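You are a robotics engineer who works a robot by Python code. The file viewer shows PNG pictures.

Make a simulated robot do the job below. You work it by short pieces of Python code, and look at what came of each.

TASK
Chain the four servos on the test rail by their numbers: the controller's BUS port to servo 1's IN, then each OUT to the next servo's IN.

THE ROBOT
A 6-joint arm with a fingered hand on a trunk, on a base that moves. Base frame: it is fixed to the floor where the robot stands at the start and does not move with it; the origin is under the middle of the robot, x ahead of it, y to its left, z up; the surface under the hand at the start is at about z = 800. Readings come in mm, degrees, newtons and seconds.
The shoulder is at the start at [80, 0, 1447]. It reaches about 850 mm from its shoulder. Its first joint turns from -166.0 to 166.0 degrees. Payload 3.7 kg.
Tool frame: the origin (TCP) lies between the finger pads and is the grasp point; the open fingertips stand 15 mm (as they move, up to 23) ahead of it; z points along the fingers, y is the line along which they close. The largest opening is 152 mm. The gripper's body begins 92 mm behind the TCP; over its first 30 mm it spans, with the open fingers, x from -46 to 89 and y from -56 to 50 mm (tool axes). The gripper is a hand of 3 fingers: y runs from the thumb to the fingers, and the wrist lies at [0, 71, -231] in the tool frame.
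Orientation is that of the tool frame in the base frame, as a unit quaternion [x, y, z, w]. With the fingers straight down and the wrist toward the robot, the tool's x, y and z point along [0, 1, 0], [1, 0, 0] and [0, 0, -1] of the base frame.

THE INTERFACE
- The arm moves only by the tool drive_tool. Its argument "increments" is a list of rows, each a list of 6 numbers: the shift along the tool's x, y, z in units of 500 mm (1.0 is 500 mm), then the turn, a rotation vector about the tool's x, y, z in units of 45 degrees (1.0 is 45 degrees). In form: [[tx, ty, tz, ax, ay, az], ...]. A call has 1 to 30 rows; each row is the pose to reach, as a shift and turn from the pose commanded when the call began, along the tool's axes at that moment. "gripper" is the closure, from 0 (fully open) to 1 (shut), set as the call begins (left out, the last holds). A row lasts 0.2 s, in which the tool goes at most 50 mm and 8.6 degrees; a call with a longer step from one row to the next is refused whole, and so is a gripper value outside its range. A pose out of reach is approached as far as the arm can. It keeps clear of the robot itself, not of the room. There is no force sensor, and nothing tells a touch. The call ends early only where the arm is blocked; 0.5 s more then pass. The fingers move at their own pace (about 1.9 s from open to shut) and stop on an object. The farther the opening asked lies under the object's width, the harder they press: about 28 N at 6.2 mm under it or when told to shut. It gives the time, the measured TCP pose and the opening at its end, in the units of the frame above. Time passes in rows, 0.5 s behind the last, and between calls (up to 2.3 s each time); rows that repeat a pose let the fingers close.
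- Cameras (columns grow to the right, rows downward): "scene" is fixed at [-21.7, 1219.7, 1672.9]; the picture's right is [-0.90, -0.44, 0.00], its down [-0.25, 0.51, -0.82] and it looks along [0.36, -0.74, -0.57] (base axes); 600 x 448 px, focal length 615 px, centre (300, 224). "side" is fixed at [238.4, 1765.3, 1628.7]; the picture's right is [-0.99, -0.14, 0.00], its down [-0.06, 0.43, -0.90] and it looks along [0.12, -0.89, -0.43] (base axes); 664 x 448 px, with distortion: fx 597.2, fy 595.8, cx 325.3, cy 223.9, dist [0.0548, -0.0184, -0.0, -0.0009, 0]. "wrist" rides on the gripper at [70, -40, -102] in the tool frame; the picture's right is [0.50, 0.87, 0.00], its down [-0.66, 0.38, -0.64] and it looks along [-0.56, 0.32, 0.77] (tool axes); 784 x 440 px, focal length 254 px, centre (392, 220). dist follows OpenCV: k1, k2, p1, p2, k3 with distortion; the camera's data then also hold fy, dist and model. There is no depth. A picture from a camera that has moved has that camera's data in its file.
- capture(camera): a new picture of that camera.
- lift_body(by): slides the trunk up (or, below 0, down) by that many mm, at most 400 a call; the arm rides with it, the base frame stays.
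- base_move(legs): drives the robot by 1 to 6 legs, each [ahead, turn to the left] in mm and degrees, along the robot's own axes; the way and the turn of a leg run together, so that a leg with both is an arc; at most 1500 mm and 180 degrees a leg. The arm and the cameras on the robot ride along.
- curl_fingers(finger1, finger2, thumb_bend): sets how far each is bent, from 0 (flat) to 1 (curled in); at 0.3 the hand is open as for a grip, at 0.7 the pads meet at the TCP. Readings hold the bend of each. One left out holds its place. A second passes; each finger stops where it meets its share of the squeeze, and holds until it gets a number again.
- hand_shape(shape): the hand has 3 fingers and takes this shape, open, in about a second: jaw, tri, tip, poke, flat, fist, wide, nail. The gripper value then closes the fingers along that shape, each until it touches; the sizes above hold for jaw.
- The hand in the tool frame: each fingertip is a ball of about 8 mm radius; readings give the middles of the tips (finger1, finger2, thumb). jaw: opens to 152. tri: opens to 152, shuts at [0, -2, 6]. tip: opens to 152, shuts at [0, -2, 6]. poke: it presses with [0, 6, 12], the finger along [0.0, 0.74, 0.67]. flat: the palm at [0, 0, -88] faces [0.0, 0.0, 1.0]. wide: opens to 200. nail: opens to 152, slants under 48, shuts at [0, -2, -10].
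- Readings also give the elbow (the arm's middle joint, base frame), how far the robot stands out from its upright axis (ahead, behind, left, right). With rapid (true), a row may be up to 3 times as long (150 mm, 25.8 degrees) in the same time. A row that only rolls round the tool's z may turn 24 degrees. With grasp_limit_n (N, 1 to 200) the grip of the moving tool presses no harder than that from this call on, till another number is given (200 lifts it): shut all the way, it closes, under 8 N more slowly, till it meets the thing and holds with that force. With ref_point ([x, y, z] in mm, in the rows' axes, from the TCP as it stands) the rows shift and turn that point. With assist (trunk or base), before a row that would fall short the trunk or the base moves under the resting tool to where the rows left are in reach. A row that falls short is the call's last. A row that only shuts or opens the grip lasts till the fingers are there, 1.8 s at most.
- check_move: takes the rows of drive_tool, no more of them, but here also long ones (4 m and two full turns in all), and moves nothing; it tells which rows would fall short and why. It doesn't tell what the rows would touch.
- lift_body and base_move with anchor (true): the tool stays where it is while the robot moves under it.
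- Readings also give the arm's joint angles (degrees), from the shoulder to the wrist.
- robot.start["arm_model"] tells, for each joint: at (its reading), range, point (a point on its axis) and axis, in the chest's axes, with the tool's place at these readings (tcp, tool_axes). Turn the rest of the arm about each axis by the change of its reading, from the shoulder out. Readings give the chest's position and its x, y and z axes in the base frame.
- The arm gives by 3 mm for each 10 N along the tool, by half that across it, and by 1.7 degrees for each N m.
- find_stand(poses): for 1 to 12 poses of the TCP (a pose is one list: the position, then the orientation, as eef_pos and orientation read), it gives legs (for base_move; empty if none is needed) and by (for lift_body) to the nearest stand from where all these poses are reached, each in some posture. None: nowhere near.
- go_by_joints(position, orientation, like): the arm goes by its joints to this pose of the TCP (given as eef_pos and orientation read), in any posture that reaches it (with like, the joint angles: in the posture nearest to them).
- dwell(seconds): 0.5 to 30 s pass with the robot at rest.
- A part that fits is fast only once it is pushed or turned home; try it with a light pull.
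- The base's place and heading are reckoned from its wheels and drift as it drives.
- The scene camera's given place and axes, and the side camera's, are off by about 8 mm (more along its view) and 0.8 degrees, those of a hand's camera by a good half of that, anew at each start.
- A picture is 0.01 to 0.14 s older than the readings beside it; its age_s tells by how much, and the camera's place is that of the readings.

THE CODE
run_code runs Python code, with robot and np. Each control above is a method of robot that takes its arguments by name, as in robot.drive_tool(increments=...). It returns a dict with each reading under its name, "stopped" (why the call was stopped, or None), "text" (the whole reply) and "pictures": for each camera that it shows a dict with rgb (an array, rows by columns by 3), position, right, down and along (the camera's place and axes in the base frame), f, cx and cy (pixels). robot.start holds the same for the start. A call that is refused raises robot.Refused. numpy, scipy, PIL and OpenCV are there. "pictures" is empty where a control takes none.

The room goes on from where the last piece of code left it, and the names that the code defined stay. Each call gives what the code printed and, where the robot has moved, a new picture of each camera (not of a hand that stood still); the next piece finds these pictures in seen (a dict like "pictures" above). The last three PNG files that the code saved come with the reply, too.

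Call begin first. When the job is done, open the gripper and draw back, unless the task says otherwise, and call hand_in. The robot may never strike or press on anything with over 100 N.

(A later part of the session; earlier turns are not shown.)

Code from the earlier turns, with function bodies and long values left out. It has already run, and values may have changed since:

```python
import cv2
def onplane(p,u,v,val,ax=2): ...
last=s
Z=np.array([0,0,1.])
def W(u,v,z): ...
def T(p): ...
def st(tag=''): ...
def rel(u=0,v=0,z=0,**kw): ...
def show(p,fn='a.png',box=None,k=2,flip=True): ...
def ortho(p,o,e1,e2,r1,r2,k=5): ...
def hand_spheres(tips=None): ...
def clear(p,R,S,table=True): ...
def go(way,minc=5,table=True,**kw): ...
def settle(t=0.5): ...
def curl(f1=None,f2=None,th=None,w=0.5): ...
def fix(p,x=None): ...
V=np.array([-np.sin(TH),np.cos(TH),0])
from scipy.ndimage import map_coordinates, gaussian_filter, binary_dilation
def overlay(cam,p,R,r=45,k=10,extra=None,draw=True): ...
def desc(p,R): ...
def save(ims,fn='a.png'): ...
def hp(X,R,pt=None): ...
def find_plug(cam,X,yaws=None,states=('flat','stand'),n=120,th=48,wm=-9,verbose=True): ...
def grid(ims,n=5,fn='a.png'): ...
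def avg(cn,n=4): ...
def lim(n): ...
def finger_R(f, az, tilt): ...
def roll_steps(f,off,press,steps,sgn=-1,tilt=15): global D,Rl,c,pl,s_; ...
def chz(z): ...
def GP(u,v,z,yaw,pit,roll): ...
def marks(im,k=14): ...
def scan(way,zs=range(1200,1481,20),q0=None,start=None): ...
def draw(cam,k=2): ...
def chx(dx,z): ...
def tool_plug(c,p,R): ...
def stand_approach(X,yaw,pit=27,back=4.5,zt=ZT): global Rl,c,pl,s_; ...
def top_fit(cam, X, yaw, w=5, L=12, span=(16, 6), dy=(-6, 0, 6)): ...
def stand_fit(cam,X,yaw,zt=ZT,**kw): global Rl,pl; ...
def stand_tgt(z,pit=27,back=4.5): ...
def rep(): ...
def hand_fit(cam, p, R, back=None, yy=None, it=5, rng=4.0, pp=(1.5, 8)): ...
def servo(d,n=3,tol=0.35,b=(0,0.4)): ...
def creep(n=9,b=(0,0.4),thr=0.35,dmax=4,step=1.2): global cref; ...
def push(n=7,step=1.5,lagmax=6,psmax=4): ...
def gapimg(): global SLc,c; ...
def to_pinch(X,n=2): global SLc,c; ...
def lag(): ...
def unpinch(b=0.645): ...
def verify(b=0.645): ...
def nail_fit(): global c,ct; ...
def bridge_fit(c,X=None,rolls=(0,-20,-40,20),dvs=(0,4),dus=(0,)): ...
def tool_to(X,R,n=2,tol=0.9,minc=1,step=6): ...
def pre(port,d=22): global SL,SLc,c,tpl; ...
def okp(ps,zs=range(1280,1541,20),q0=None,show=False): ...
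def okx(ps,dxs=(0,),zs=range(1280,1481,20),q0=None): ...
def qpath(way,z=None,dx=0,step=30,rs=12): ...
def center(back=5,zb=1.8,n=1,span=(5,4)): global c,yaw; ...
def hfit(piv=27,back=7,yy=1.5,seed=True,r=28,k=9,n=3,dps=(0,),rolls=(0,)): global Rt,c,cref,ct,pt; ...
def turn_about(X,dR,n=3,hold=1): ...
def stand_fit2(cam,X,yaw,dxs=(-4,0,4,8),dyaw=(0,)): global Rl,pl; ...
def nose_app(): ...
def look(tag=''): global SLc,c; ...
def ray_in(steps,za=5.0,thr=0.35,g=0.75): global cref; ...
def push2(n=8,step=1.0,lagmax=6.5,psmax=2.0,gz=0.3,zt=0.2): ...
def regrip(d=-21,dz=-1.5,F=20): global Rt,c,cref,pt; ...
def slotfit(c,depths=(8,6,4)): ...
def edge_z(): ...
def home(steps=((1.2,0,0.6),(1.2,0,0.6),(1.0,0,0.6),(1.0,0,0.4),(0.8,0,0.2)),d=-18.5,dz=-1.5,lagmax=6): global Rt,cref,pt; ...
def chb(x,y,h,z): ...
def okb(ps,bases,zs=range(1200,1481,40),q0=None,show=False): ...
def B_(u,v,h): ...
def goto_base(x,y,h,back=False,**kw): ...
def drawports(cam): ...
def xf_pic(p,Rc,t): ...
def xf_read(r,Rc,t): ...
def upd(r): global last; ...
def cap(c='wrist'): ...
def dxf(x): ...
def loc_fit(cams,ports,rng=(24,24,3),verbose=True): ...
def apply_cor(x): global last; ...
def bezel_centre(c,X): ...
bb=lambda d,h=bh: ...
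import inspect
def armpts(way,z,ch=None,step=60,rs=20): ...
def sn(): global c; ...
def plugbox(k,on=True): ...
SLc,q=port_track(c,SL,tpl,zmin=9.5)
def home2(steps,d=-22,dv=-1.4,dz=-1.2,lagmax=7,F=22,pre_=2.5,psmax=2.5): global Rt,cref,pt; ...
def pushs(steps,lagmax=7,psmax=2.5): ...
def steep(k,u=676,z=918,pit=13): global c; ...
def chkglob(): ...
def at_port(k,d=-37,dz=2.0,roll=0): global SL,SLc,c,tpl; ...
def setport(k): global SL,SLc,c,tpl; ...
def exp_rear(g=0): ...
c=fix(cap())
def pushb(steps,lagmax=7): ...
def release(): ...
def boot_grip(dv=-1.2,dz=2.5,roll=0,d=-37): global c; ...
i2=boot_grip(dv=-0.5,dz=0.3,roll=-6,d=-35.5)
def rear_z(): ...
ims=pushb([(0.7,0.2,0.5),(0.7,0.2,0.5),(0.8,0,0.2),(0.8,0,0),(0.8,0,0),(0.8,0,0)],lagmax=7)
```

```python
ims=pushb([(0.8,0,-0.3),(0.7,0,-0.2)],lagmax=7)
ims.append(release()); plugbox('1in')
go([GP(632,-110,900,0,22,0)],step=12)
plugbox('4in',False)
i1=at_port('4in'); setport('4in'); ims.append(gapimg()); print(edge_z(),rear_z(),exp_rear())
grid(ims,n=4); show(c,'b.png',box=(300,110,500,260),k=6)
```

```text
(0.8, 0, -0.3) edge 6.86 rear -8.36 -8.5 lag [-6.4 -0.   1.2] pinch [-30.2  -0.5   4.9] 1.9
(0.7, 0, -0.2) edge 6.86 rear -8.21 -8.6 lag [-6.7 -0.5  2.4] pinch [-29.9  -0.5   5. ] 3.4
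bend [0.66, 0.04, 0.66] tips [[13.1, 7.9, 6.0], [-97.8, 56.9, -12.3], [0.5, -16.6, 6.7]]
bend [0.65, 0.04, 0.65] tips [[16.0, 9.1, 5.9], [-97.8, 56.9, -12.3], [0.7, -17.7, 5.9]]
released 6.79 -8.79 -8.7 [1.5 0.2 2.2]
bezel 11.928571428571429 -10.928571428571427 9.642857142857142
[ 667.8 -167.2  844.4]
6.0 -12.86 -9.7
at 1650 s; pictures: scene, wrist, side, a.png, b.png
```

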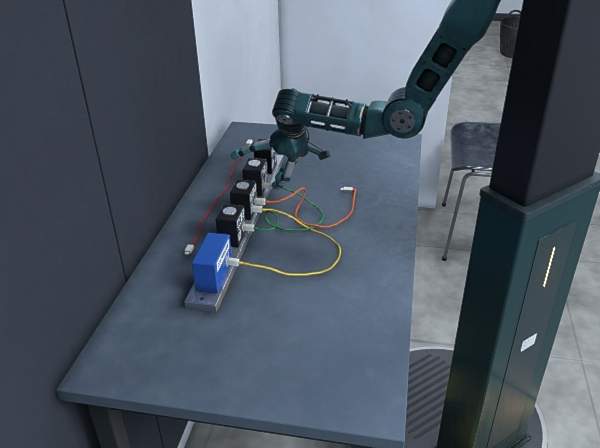

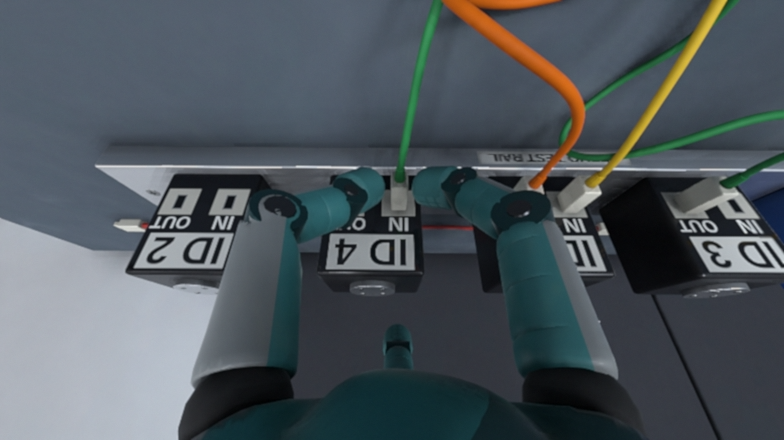

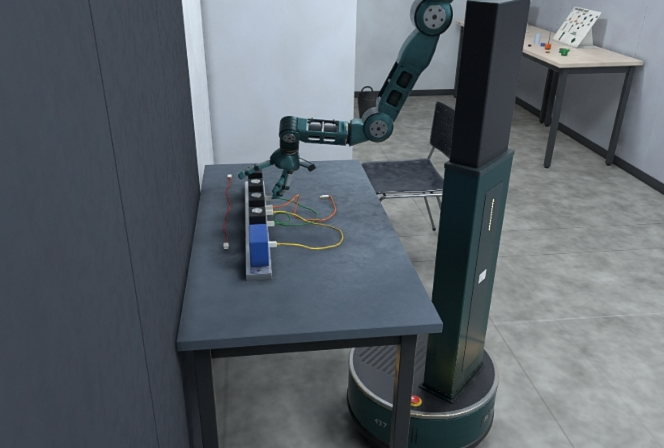

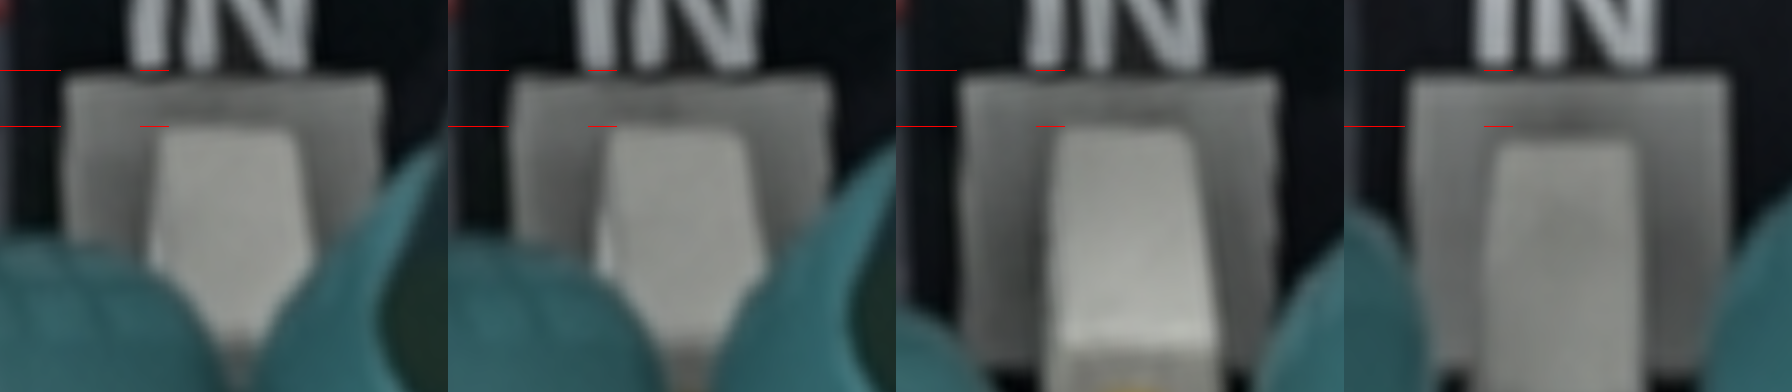

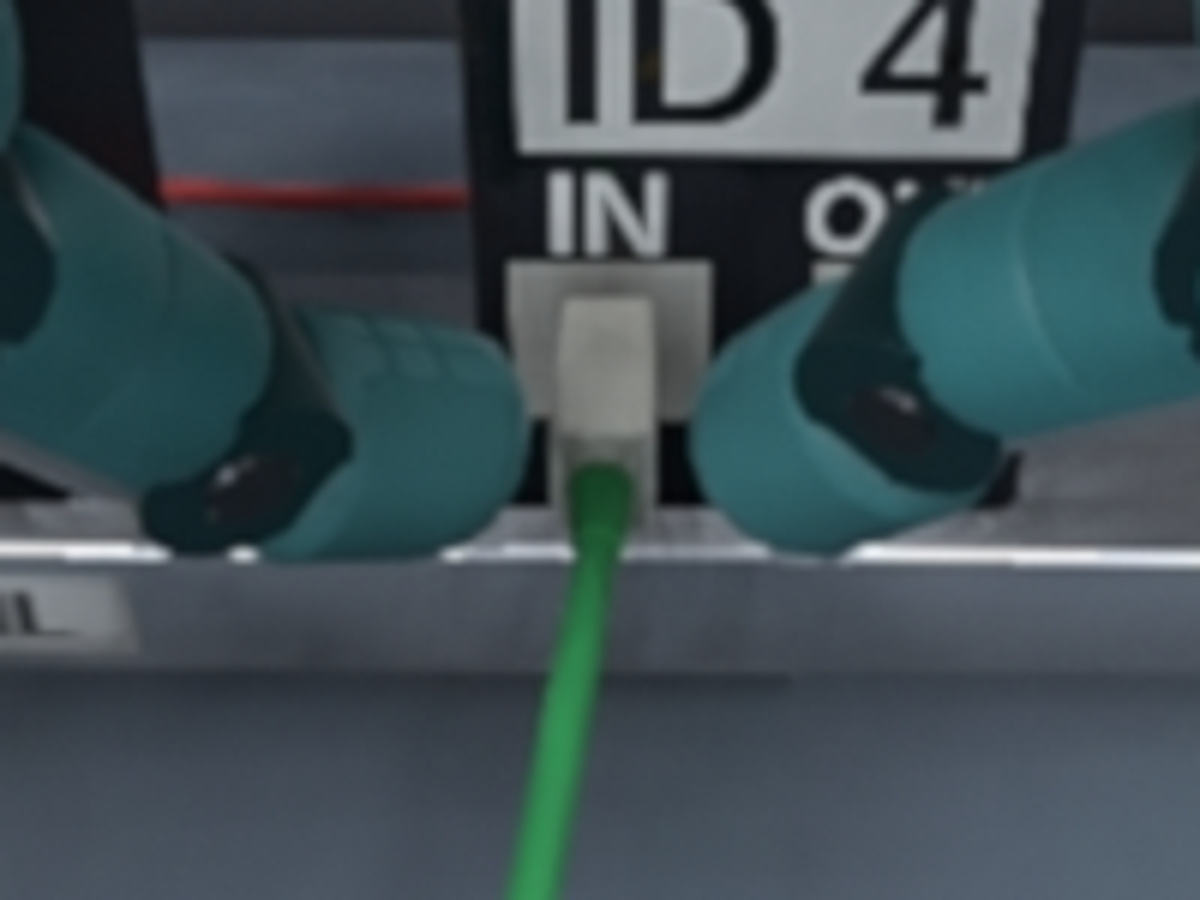

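```python
i2=boot_grip(dv=-0.8,dz=-0.8,roll=0,d=-34.5); save(i2,'b.png')
ims=pushb([(1,0,0.7),(1,0,0.7),(1,0,0.5),(1,0,0.3),(1,0,0),(1,0,0),(1,0,0)],lagmax=4.5)
grid(ims,n=4)
```

```text
bend [0.66, 0.04, 0.66] tips [[14.0, 8.5, 5.9], [-97.8, 56.9, -12.3], [-0.3, -15.7, 5.4]]
to_pinch [  1.1   1.4 -17.2] 0.08
to_pinch [-0.2  0.1  1.4] 0.15
bend [0.68, 0.04, 0.69] tips [[9.8, 5.3, 5.5], [-97.8, 56.9, -12.3], [0.0, -9.5, 6.1]]
6.29 -8.86 -6.5 3.8 [ 0.2 -0.8  1.9]
(1, 0, 0.7) edge 6.14 rear -8.93 -6.5 lag [-0.2 -0.8  0.5] pinch [-34.5  -1.3  -0.7] 3.6
(1, 0, 0.7) edge 6.5 rear -7.86 -6.9 lag [-1.3 -0.7  1.8] pinch [-35.6  -1.5   1.8] 3.7
(1, 0, 0.5) edge 6.57 rear -7.43 -7.3 lag [-0.9 -1.3  2.3] pinch [-33.5  -1.1   1.9] 3.7
(1, 0, 0.3) edge 6.43 rear -8.36 -7.2 lag [-2.  -1.2  0.4] pinch [-34.1  -1.1   1.5] 3.7
(1, 0, 0) edge 6.43 rear -8.57 -7.5 lag [-1.5 -0.3  1.5] pinch [-32.9  -0.5   2.1] 3.7
(1, 0, 0) edge 6.36 rear -8.57 -7.5 lag [-1.9 -0.   1.2] pinch [-32.3  -0.3   1.7] 3.7
(1, 0, 0) edge 6.5 rear -8.21 -7.6 lag [-2.1 -0.   1.9] pinch [-31.2  -0.5   1.6] 3.7
at 1660 s; pictures: scene, wrist, side, b.png, a.png
```

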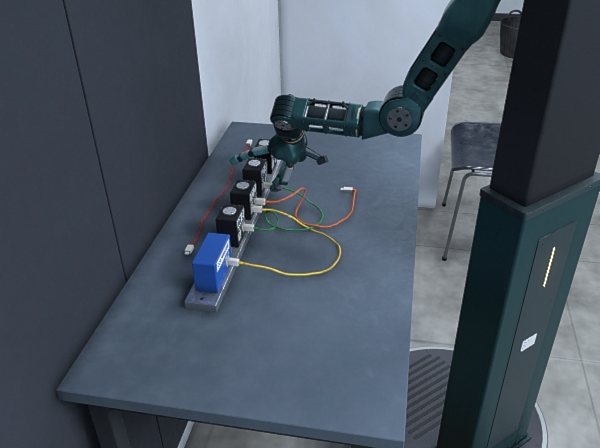

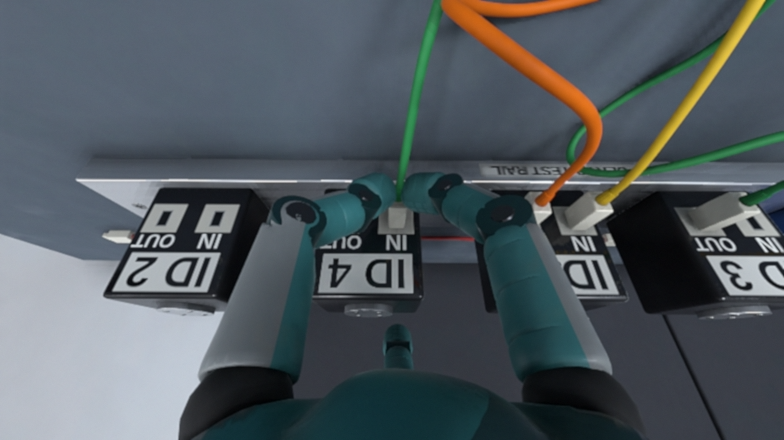

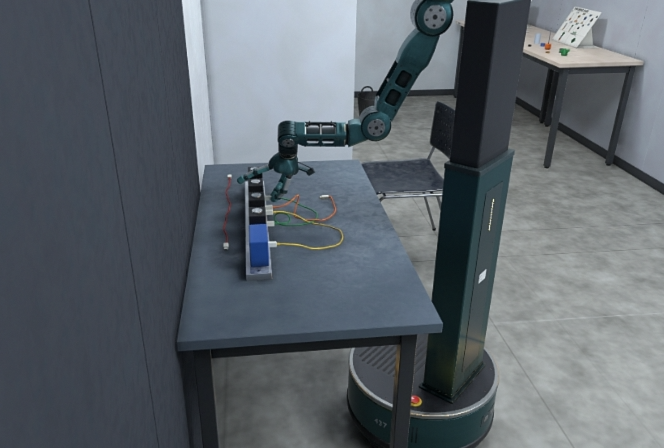

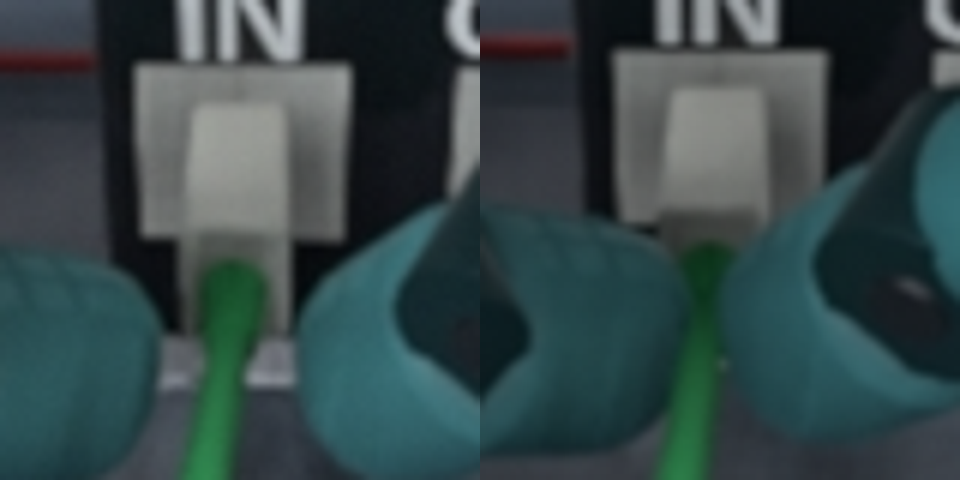

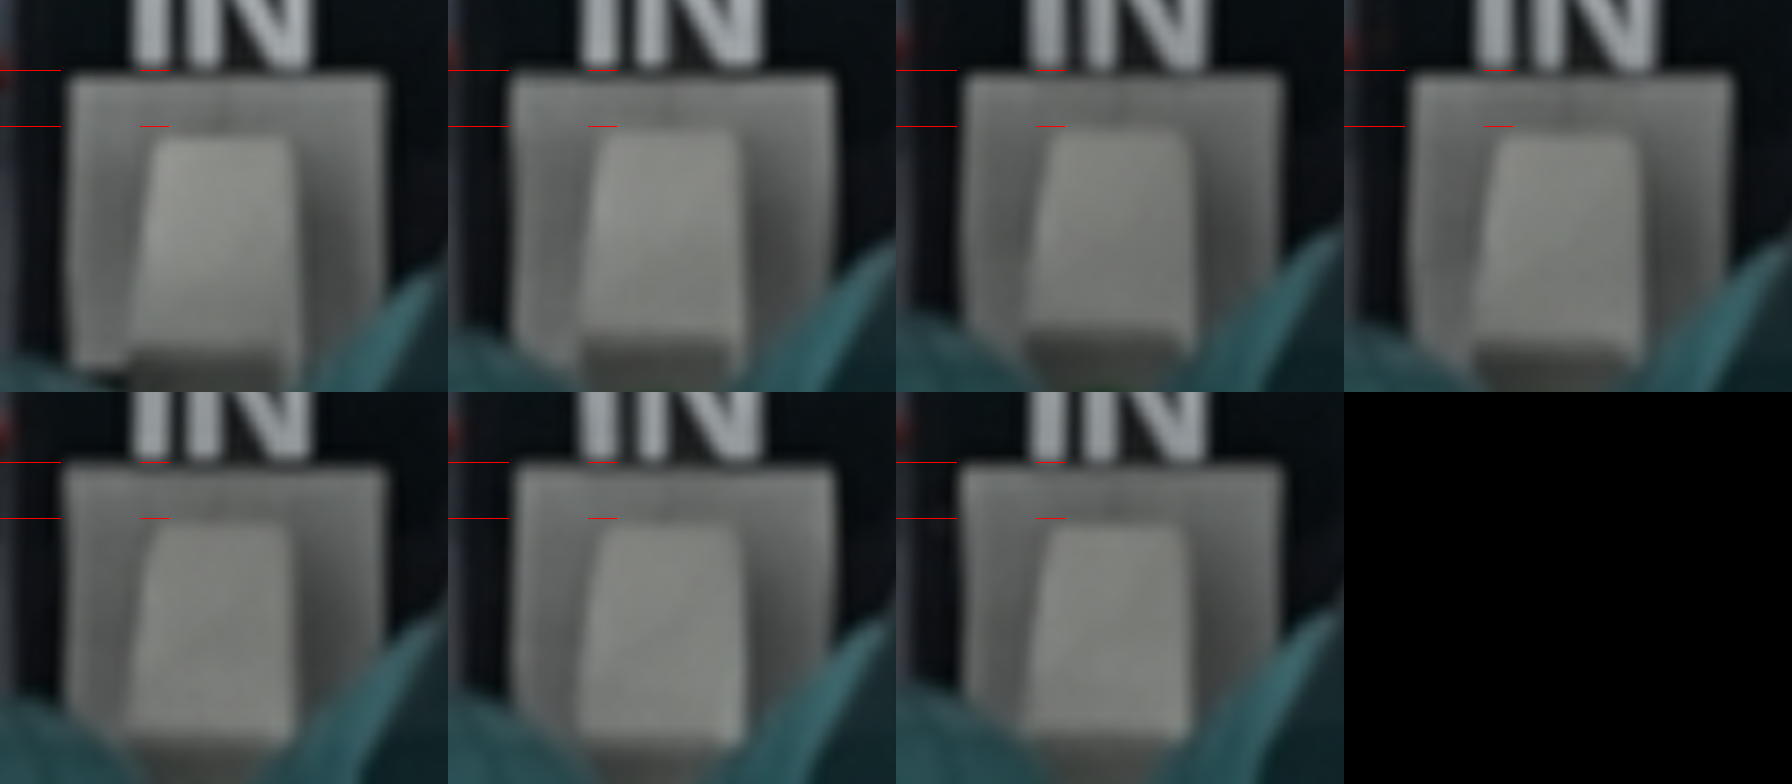

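```python
ims=pushb([(1,-0.3,0.1),(1,-0.3,0.1),(1,0,0),(1,0,0),(0.8,0,0),(0.8,0,0)],lagmax=6.3)
grid(ims,n=4)
```

```text
(1, -0.3, 0.1) edge 6.43 rear -8.36 -7.8 lag [-3.3  0.8  1.6] pinch [-31.3  -0.8   2.2] 4.1
(1, -0.3, 0.1) edge 6.36 rear -8.93 -7.7 lag [-3.7  0.4  0.7] pinch [-31.2  -1.1   1.6] 4.1
(1, 0, 0) edge 6.57 rear -8.79 -7.8 lag [-3.6 -1.   1.2] pinch [-30.   -0.8   1.7] 4.3
(1, 0, 0) edge 6.57 rear -8.71 -7.9 lag [-3.9 -0.3  0.8] pinch [-29.   -0.3   1.2] 4.4
(0.8, 0, 0) edge 6.57 rear -8.71 -8.0 lag [-4.7  0.9  0.9] pinch [-28.8  -0.4   1.2] 4.4
(0.8, 0, 0) edge 6.86 rear -8.0 -8.2 lag [-5.6 -0.1  0.8] pinch [-29.   -1.    1.9] 4.4
at 1665 s; pictures: scene, wrist, side, a.png
```

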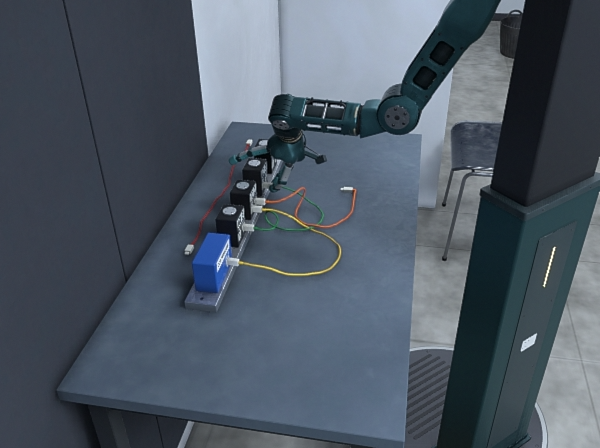

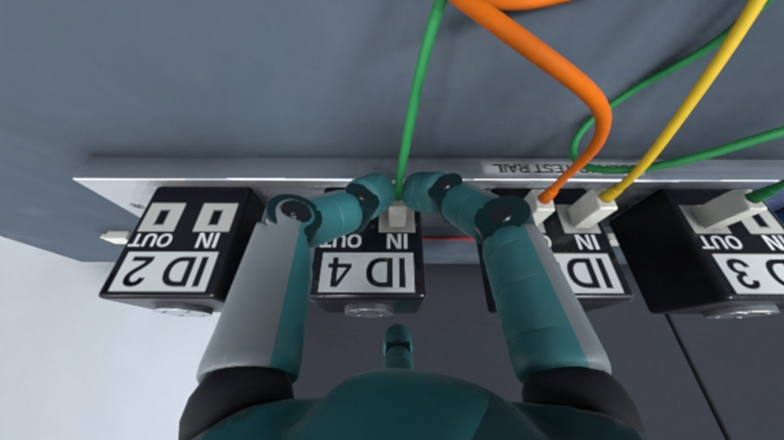

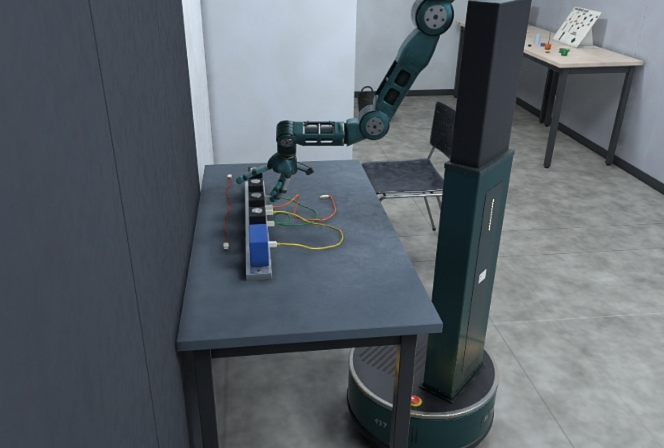

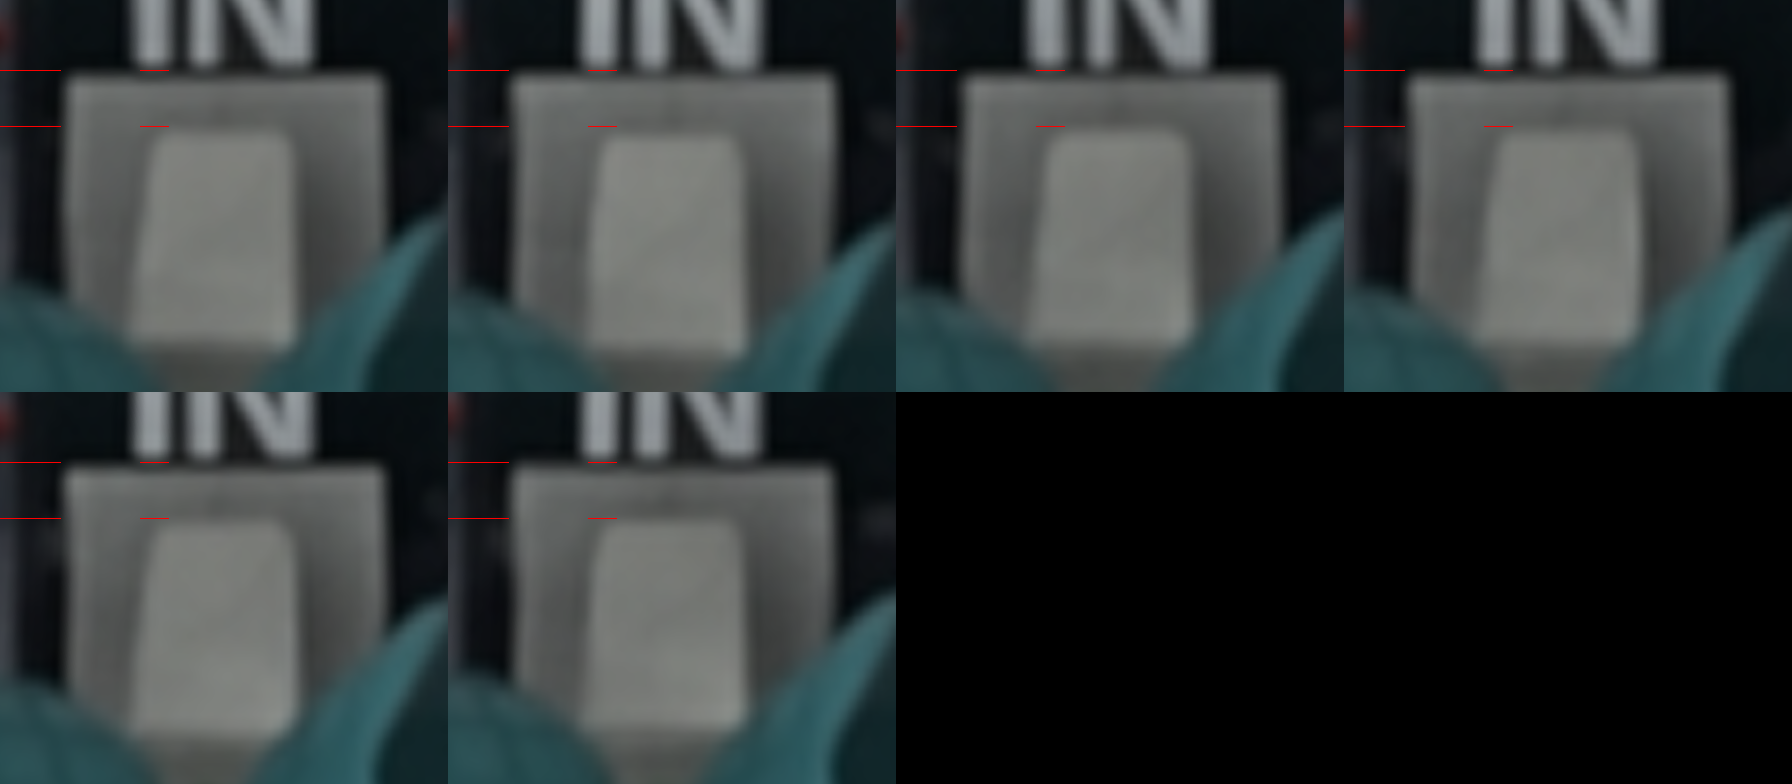

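```python
ims=pushb([(0.8,0,0.1),(0.6,0,0)],lagmax=6.8)
ims.append(release()); plugbox('4in')
def survey(keys):
    out={}
    for k in keys: out[k]=steep(k,**(dict(u=668,z=915,pit=16) if k=='bus' else {}))
    ims=[]
    for k,(im,pr,zz,zt,cam) in out.items():
        im=im.copy()
        for z in (10.3,6.85): y=int((20-(z+zt-10.3))*9); cv2.line(im,(0,y),(50,y),(255,0,0),1)
        cv2.putText(im,k,(5,600),0,0.8,(255,255,0),2); ims.append(im)
    return ims
go([GP(645,-168,903,0,20,0)],step=10)
save(survey(['4in','1out','1in','3out']))
```

```text
(0.8, 0, 0.1) edge 6.86 rear -7.71 -8.3 lag [-6.3  0.1  1. ] pinch [-28.9  -0.9   2.2] 4.4
(0.6, 0, 0) edge 6.93 rear -7.57 -8.3 lag [-6.9  0.1  1.1] pinch [-28.8  -0.9   2.3] 4.4
bend [0.66, 0.04, 0.65] tips [[13.3, 7.9, 7.3], [-97.8, 56.9, -12.3], [0.1, -16.4, 5.5]]
bend [0.65, 0.04, 0.65] tips [[14.5, 8.6, 5.9], [-97.8, 56.9, -12.3], [0.3, -18.3, 7.1]]
released 7.07 -8.5 -8.3 [0.1 1.  1.9]
4in cam [-91.  -3. 167.] bezel top 10.11
1out cam [-89.  -2. 165.] bezel top 14.0
1in cam [-90.  -2. 166.] bezel top 11.89
3out cam [-93.  -3. 164.] bezel top 11.11
at 1680 s; pictures: scene, wrist, side, a.png
```

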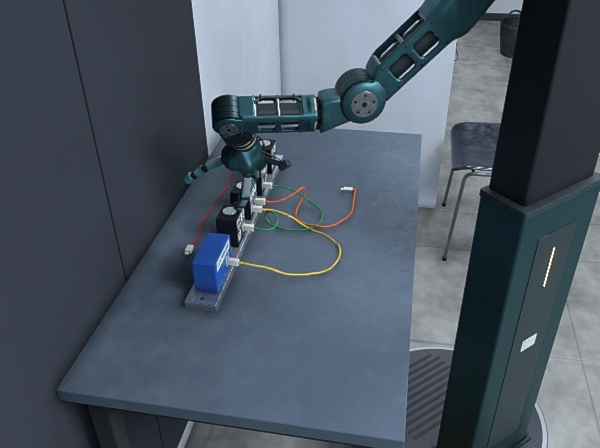

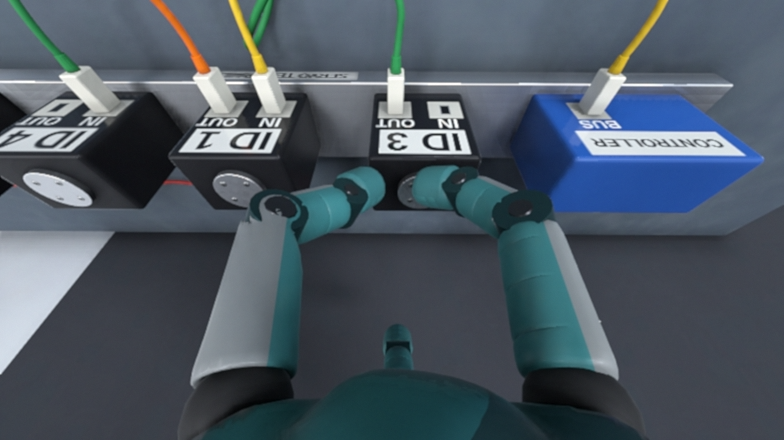

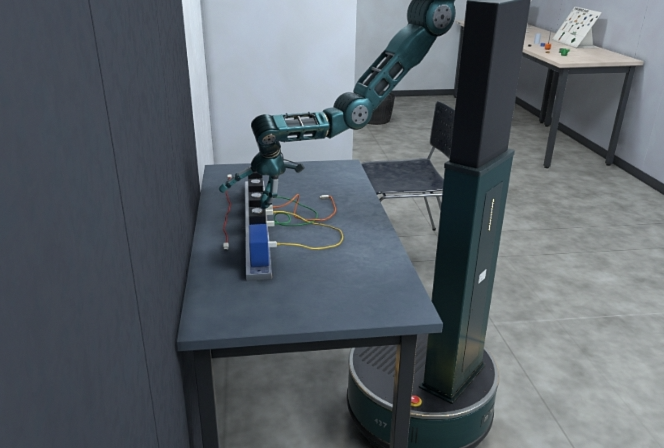

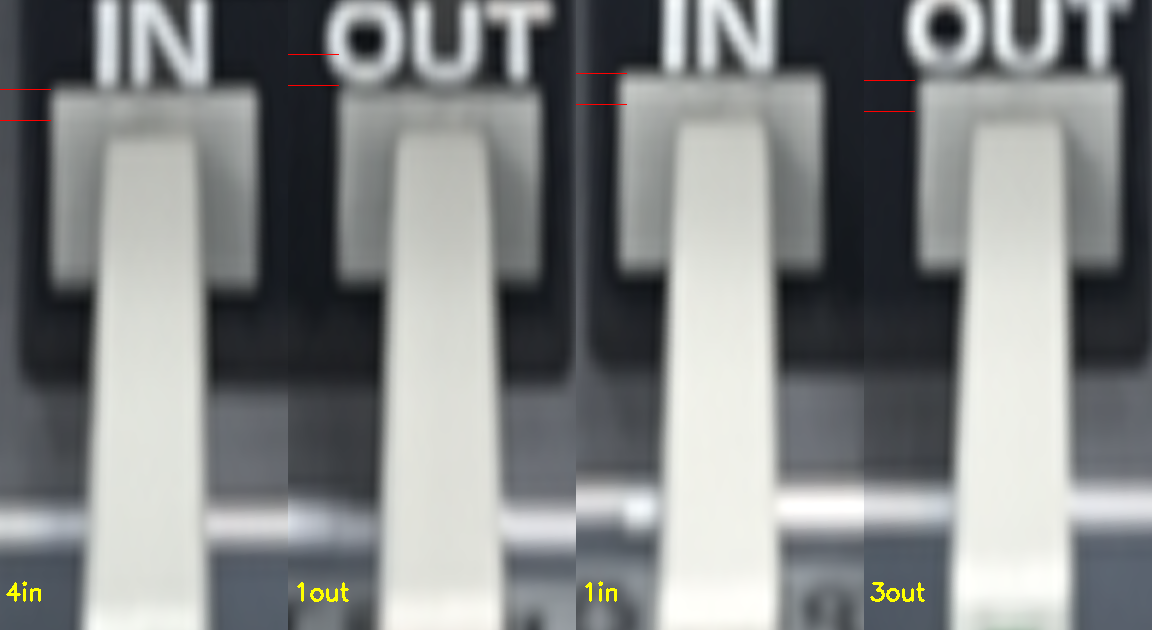

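```python
ws=[GP(640,0,935,0,22,0),GP(560,-200,940,0,22,0),GP(500,-215,915,0,22,0)]
scan(ws,zs=range(1420,1481,20))
go(ws,step=25); settle(); c=fix(avg('wrist',2)); show(c,'a.png',k=2); st()
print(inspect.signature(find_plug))
```

```text
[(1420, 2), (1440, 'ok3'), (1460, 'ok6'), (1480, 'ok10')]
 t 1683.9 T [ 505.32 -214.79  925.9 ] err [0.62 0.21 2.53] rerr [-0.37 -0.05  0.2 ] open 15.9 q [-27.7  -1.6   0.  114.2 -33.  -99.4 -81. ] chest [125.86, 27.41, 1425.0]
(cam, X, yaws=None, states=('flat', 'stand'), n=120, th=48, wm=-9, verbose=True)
at 1684 s; pictures: scene, wrist, side, a.png
```

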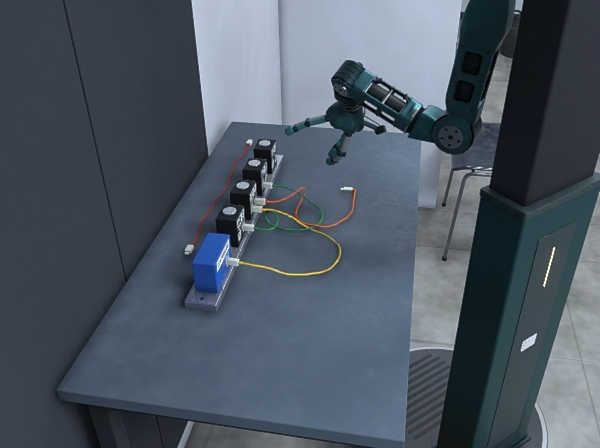

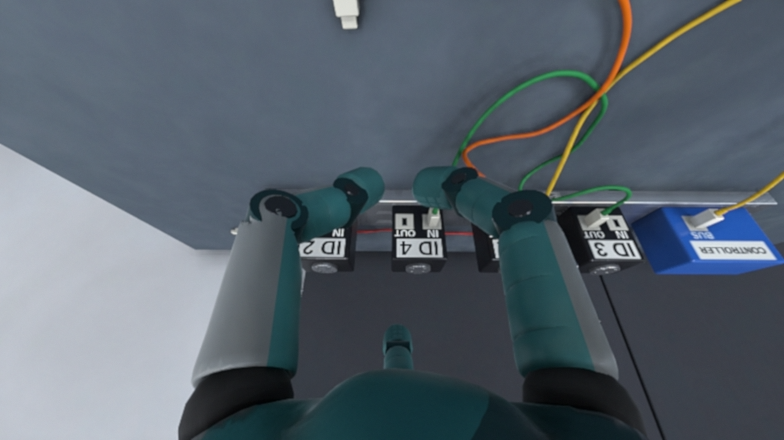

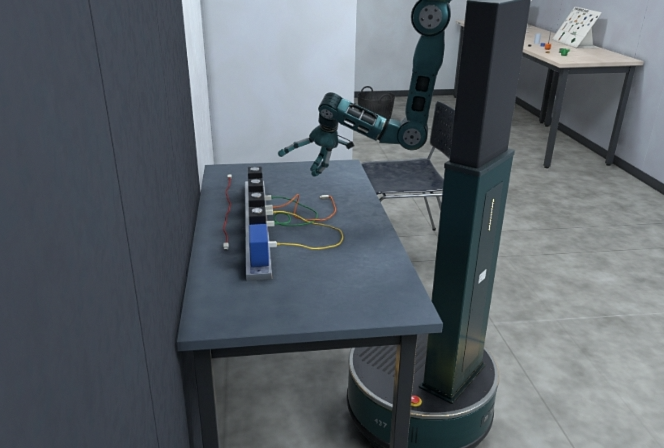

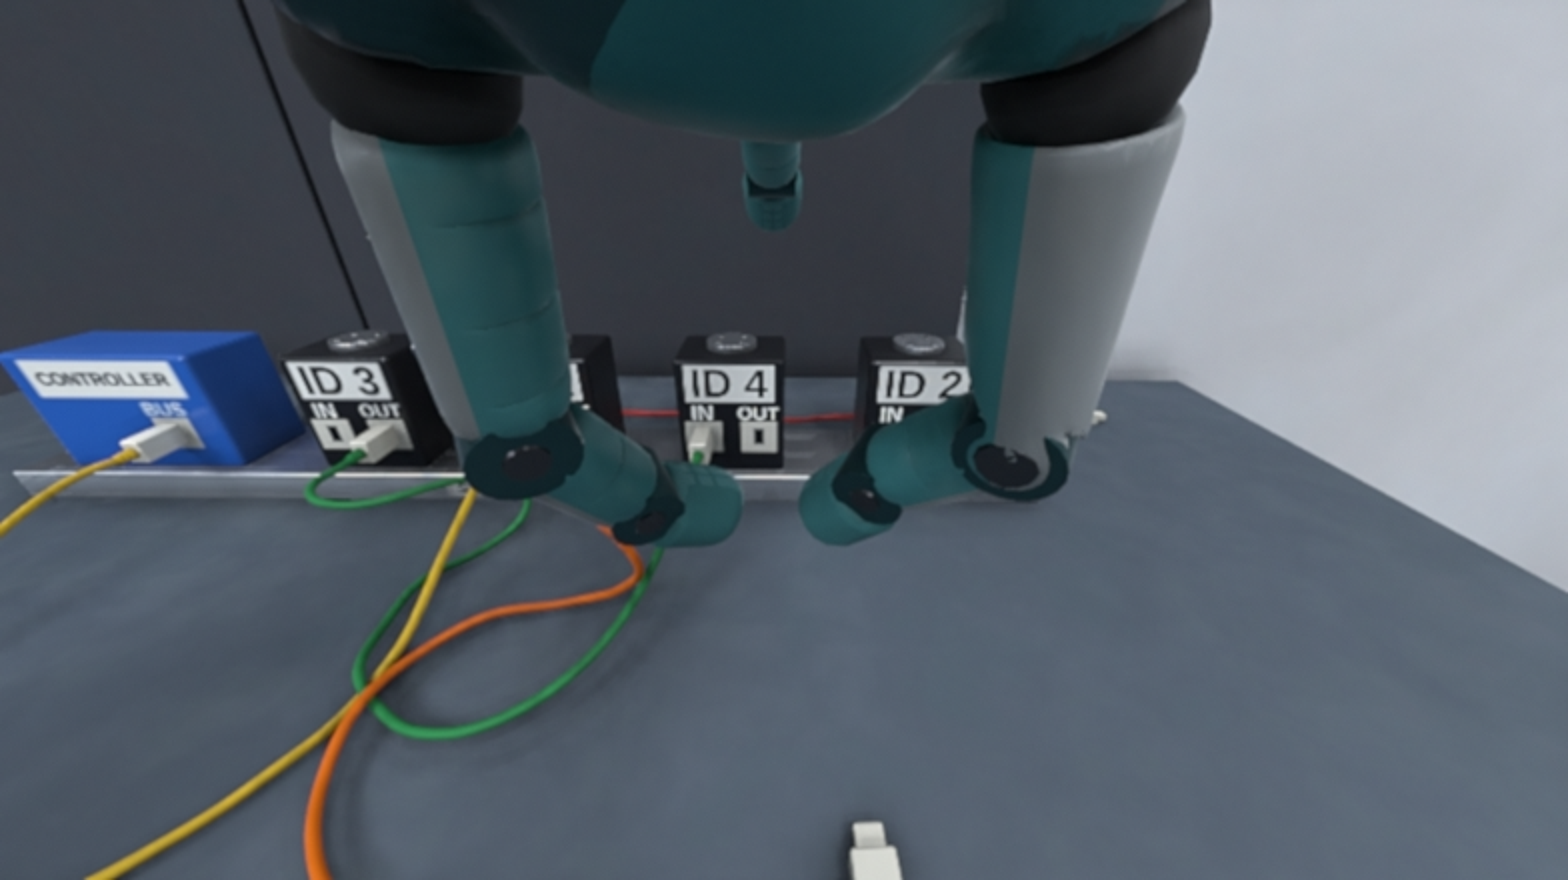

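```python
X=onplane(c,346,8,805) if True else None
print(T(X))
ws=[GP(450,-245,885,0,12,0)]
scan(ws,zs=range(1420,1481,20))
go(ws,step=15); settle(); c=fix(avg('wrist',2))
pl,Rl,s_=find_plug(c,X,yaws=np.arange(-30,31,5))
print(desc(pl,Rl)); show(c,'a.png',k=2); save([overlay(c,pl,Rl,r=40,k=8)],'b.png')
```

```text
[ 463.31 -245.67  805.  ]
[(1420, 'ok13'), (1440, 'ok13'), (1460, 'ok12'), (1480, 'ok12')]
flat [('flat', 0.48), ('stand', 0.44)] [ 454.18 -245.16  803.8 ] [2.39 0.   0.  ] 32 0.21
(array([ 454.18, -245.16,  803.8 ]), array([2.39, 0.  , 0.  ]))
at 1686 s; pictures: scene, wrist, side, a.png, b.png
```

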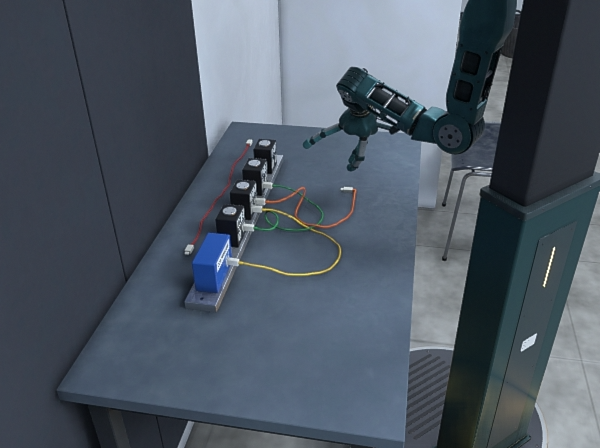

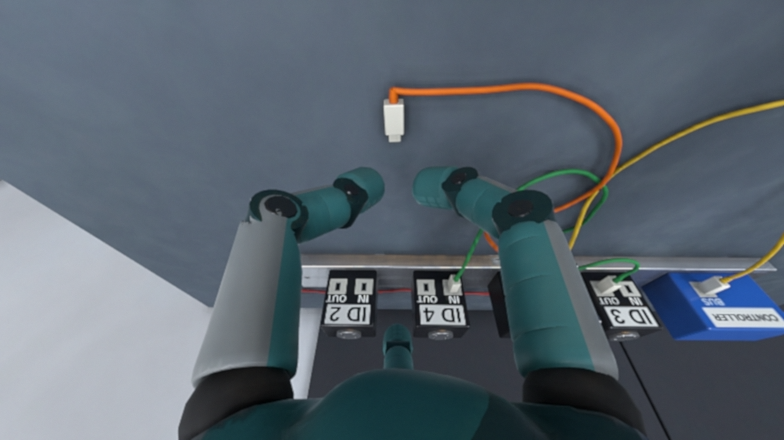

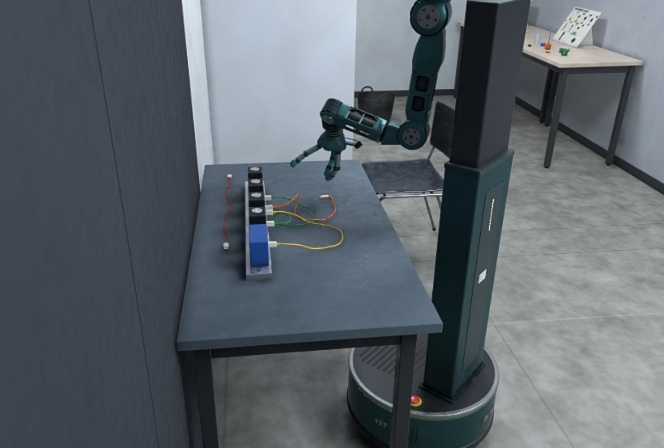

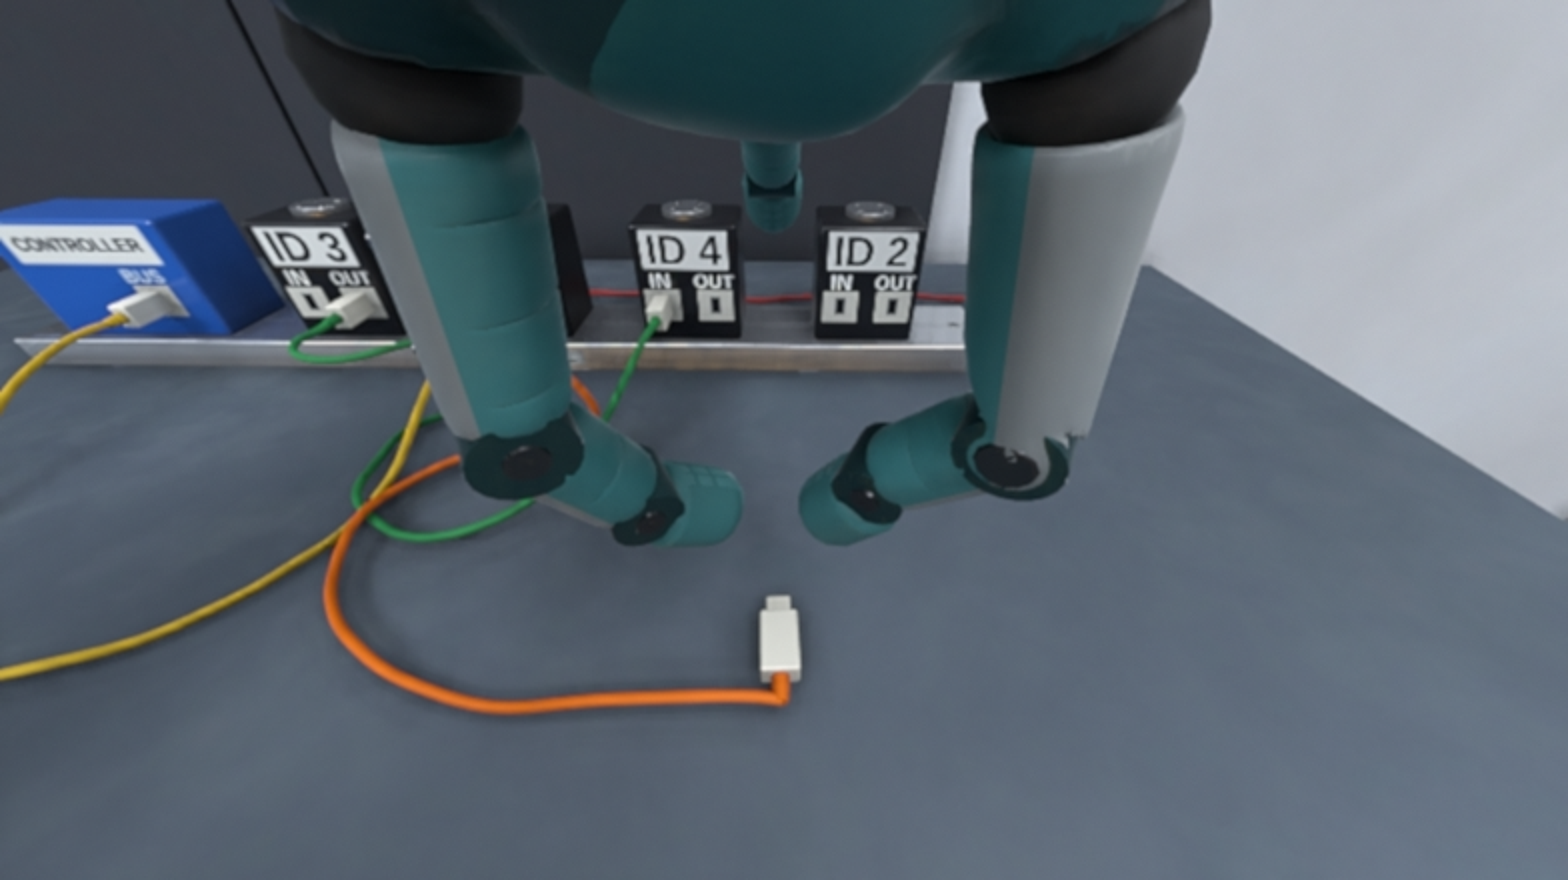

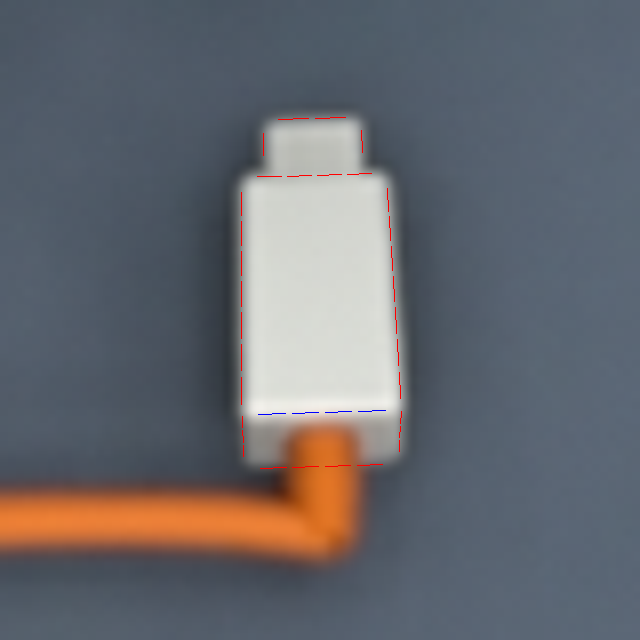

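```python
import dis
lim(200); rel(z=15); upd(robot.hand_shape(shape='wide')); settle(1.0); print(last['fingertips'])
tf=np.array(last['fingertips'][1]); yaw=desc(pl,Rl)[1][0]
for sg in (-1,1):
    R=finger_R(1,yaw+90*sg,15); w=[hp(pl+W(0,0,45),R,tf),hp(pl+W(0,0,12),R,tf),hp(pl+W(0,-25*sg,12),R,tf)]
    print(sg,T(w[0][0]),[clear(*x,hand_spheres()) for x in w]); scan(w,zs=range(1380,1481,20))
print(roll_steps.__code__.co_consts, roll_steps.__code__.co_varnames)
```

```text
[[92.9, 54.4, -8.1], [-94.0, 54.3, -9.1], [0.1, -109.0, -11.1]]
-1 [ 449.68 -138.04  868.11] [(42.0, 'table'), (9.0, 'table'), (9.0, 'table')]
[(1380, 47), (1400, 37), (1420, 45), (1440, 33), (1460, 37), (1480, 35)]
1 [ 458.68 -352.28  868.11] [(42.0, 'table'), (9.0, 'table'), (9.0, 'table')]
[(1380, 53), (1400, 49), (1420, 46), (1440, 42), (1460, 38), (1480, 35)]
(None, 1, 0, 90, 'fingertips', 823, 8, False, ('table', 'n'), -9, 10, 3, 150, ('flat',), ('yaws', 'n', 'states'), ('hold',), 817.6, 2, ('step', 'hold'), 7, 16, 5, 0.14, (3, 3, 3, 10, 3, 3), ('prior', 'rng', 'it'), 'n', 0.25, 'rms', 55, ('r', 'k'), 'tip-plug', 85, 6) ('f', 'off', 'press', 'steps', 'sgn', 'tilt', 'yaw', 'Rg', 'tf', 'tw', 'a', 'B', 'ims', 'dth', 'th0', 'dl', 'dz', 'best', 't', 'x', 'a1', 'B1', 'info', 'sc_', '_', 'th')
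at 1689 s; pictures: scene, wrist, side
```

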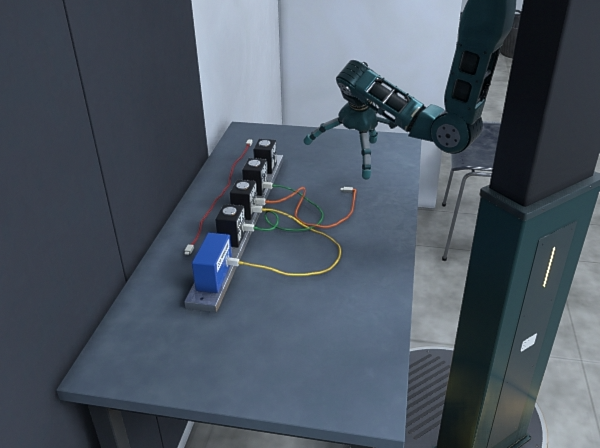

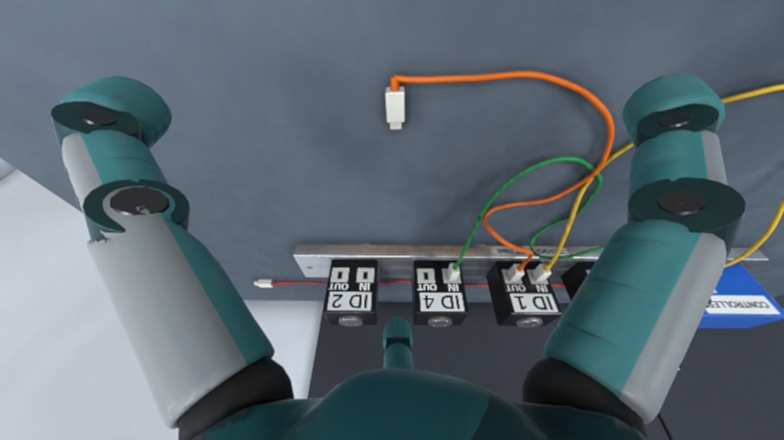

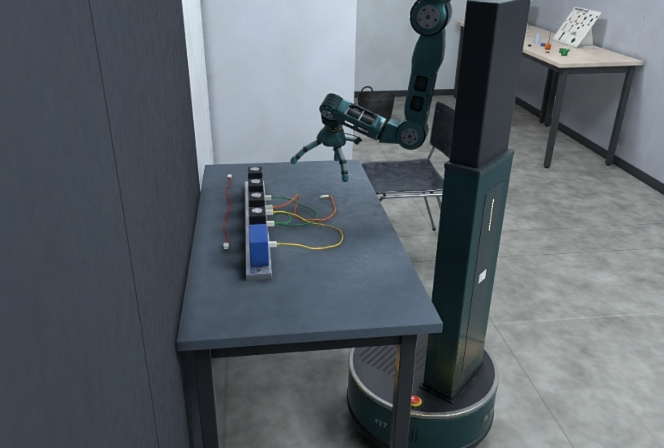

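```python
WW={}
for sg in (-1,1):
    R=finger_R(1,yaw+90*sg,15); WW[sg]=[hp(pl+W(0,0,45),R,tf),hp(pl+W(0,0,12),R,tf),hp(pl+W(0,-25*sg,12),R,tf)]
    print(sg); qpath(WW[sg],step=50,rs=20)
okb(WW[-1],[(128,28,-30),(100,45,-30),(70,60,-30),(40,80,-30),(128,28,0),(128,28,30),(128,28,60)],zs=range(1360,1481,40),q0=[-20,10,0,100,0,-100,0])
```

```text
-1
[ 455. -224.  900.] [ -24.    3.    0.  106.  -35. -115.  -76.] 3.1
[ 454. -202.  892.] [ -22.    1.    0.  101.  -27. -115.  -61.] 42.0
[ 452. -181.  884.] [ -20.   -0.    0.   97.  -16. -115.  -43.] 72.8
[ 451. -159.  876.] [ -20.   -1.    0.   92.   -1. -115.  -21.] 91.4
[ 450. -138.  868.] [ -21.   -0.    0.   88.   16. -115.    4.] 93.9
[ 450. -138.  835.] [ -19.   37.    0.   20.   11. -115.   -7.] 51.6
[ 450. -113.  835.] [ -23.   36.    0.   20.   13. -115.   -3.] 56.4
1
[ 457. -266.  900.] [ -19.   -2.    0.  109.  -36.  -88. -108.] 0.0
[ 457. -288.  892.] [ -16.   -2.    0.  107.  -33.  -75. -125.] 0.0
[ 458. -309.  884.] [ -13.   -3.    0.  105.  -26.  -63. -145.] 0.0
[ 458. -331.  876.] [  -8.   -3.    0.  103.  -14.  -53. -171.] 0.0
[ 459. -352.  868.] [ -13.   -4.    0.   96.  -25.  -43. -172.] 44.6
[ 459. -352.  835.] [ -12.   -3.    0.   89.  -24.  -37. -172.] 38.6
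[ 459. -377.  835.] [ -10.    0.    0.   85.  -26.  -34. -172.] 45.7
(128, 28, -30) [(1360, 131), (1400, 109), (1440, 83), (1480, 39)]
(100, 45, -30) [(1360, 133), (1400, 110), (1440, 47), (1480, 24)]
(70, 60, -30) [(1360, 133), (1400, 59), (1440, 30), (1480, 7)]
(40, 80, -30) [(1360, 72), (1400, 40), (1440, 11), (1480, 19)]
(128, 28, 0) [(1360, 137), (1400, 115), (1440, 64), (1480, 40)]
(128, 28, 30) [(1360, 141), (1400, 117), (1440, 53), (1480, 30)]
(128, 28, 60) [(1360, 140), (1400, 63), (1440, 33), (1480, 11)]
at 1689 s; pictures: none, as the robot has not moved
```

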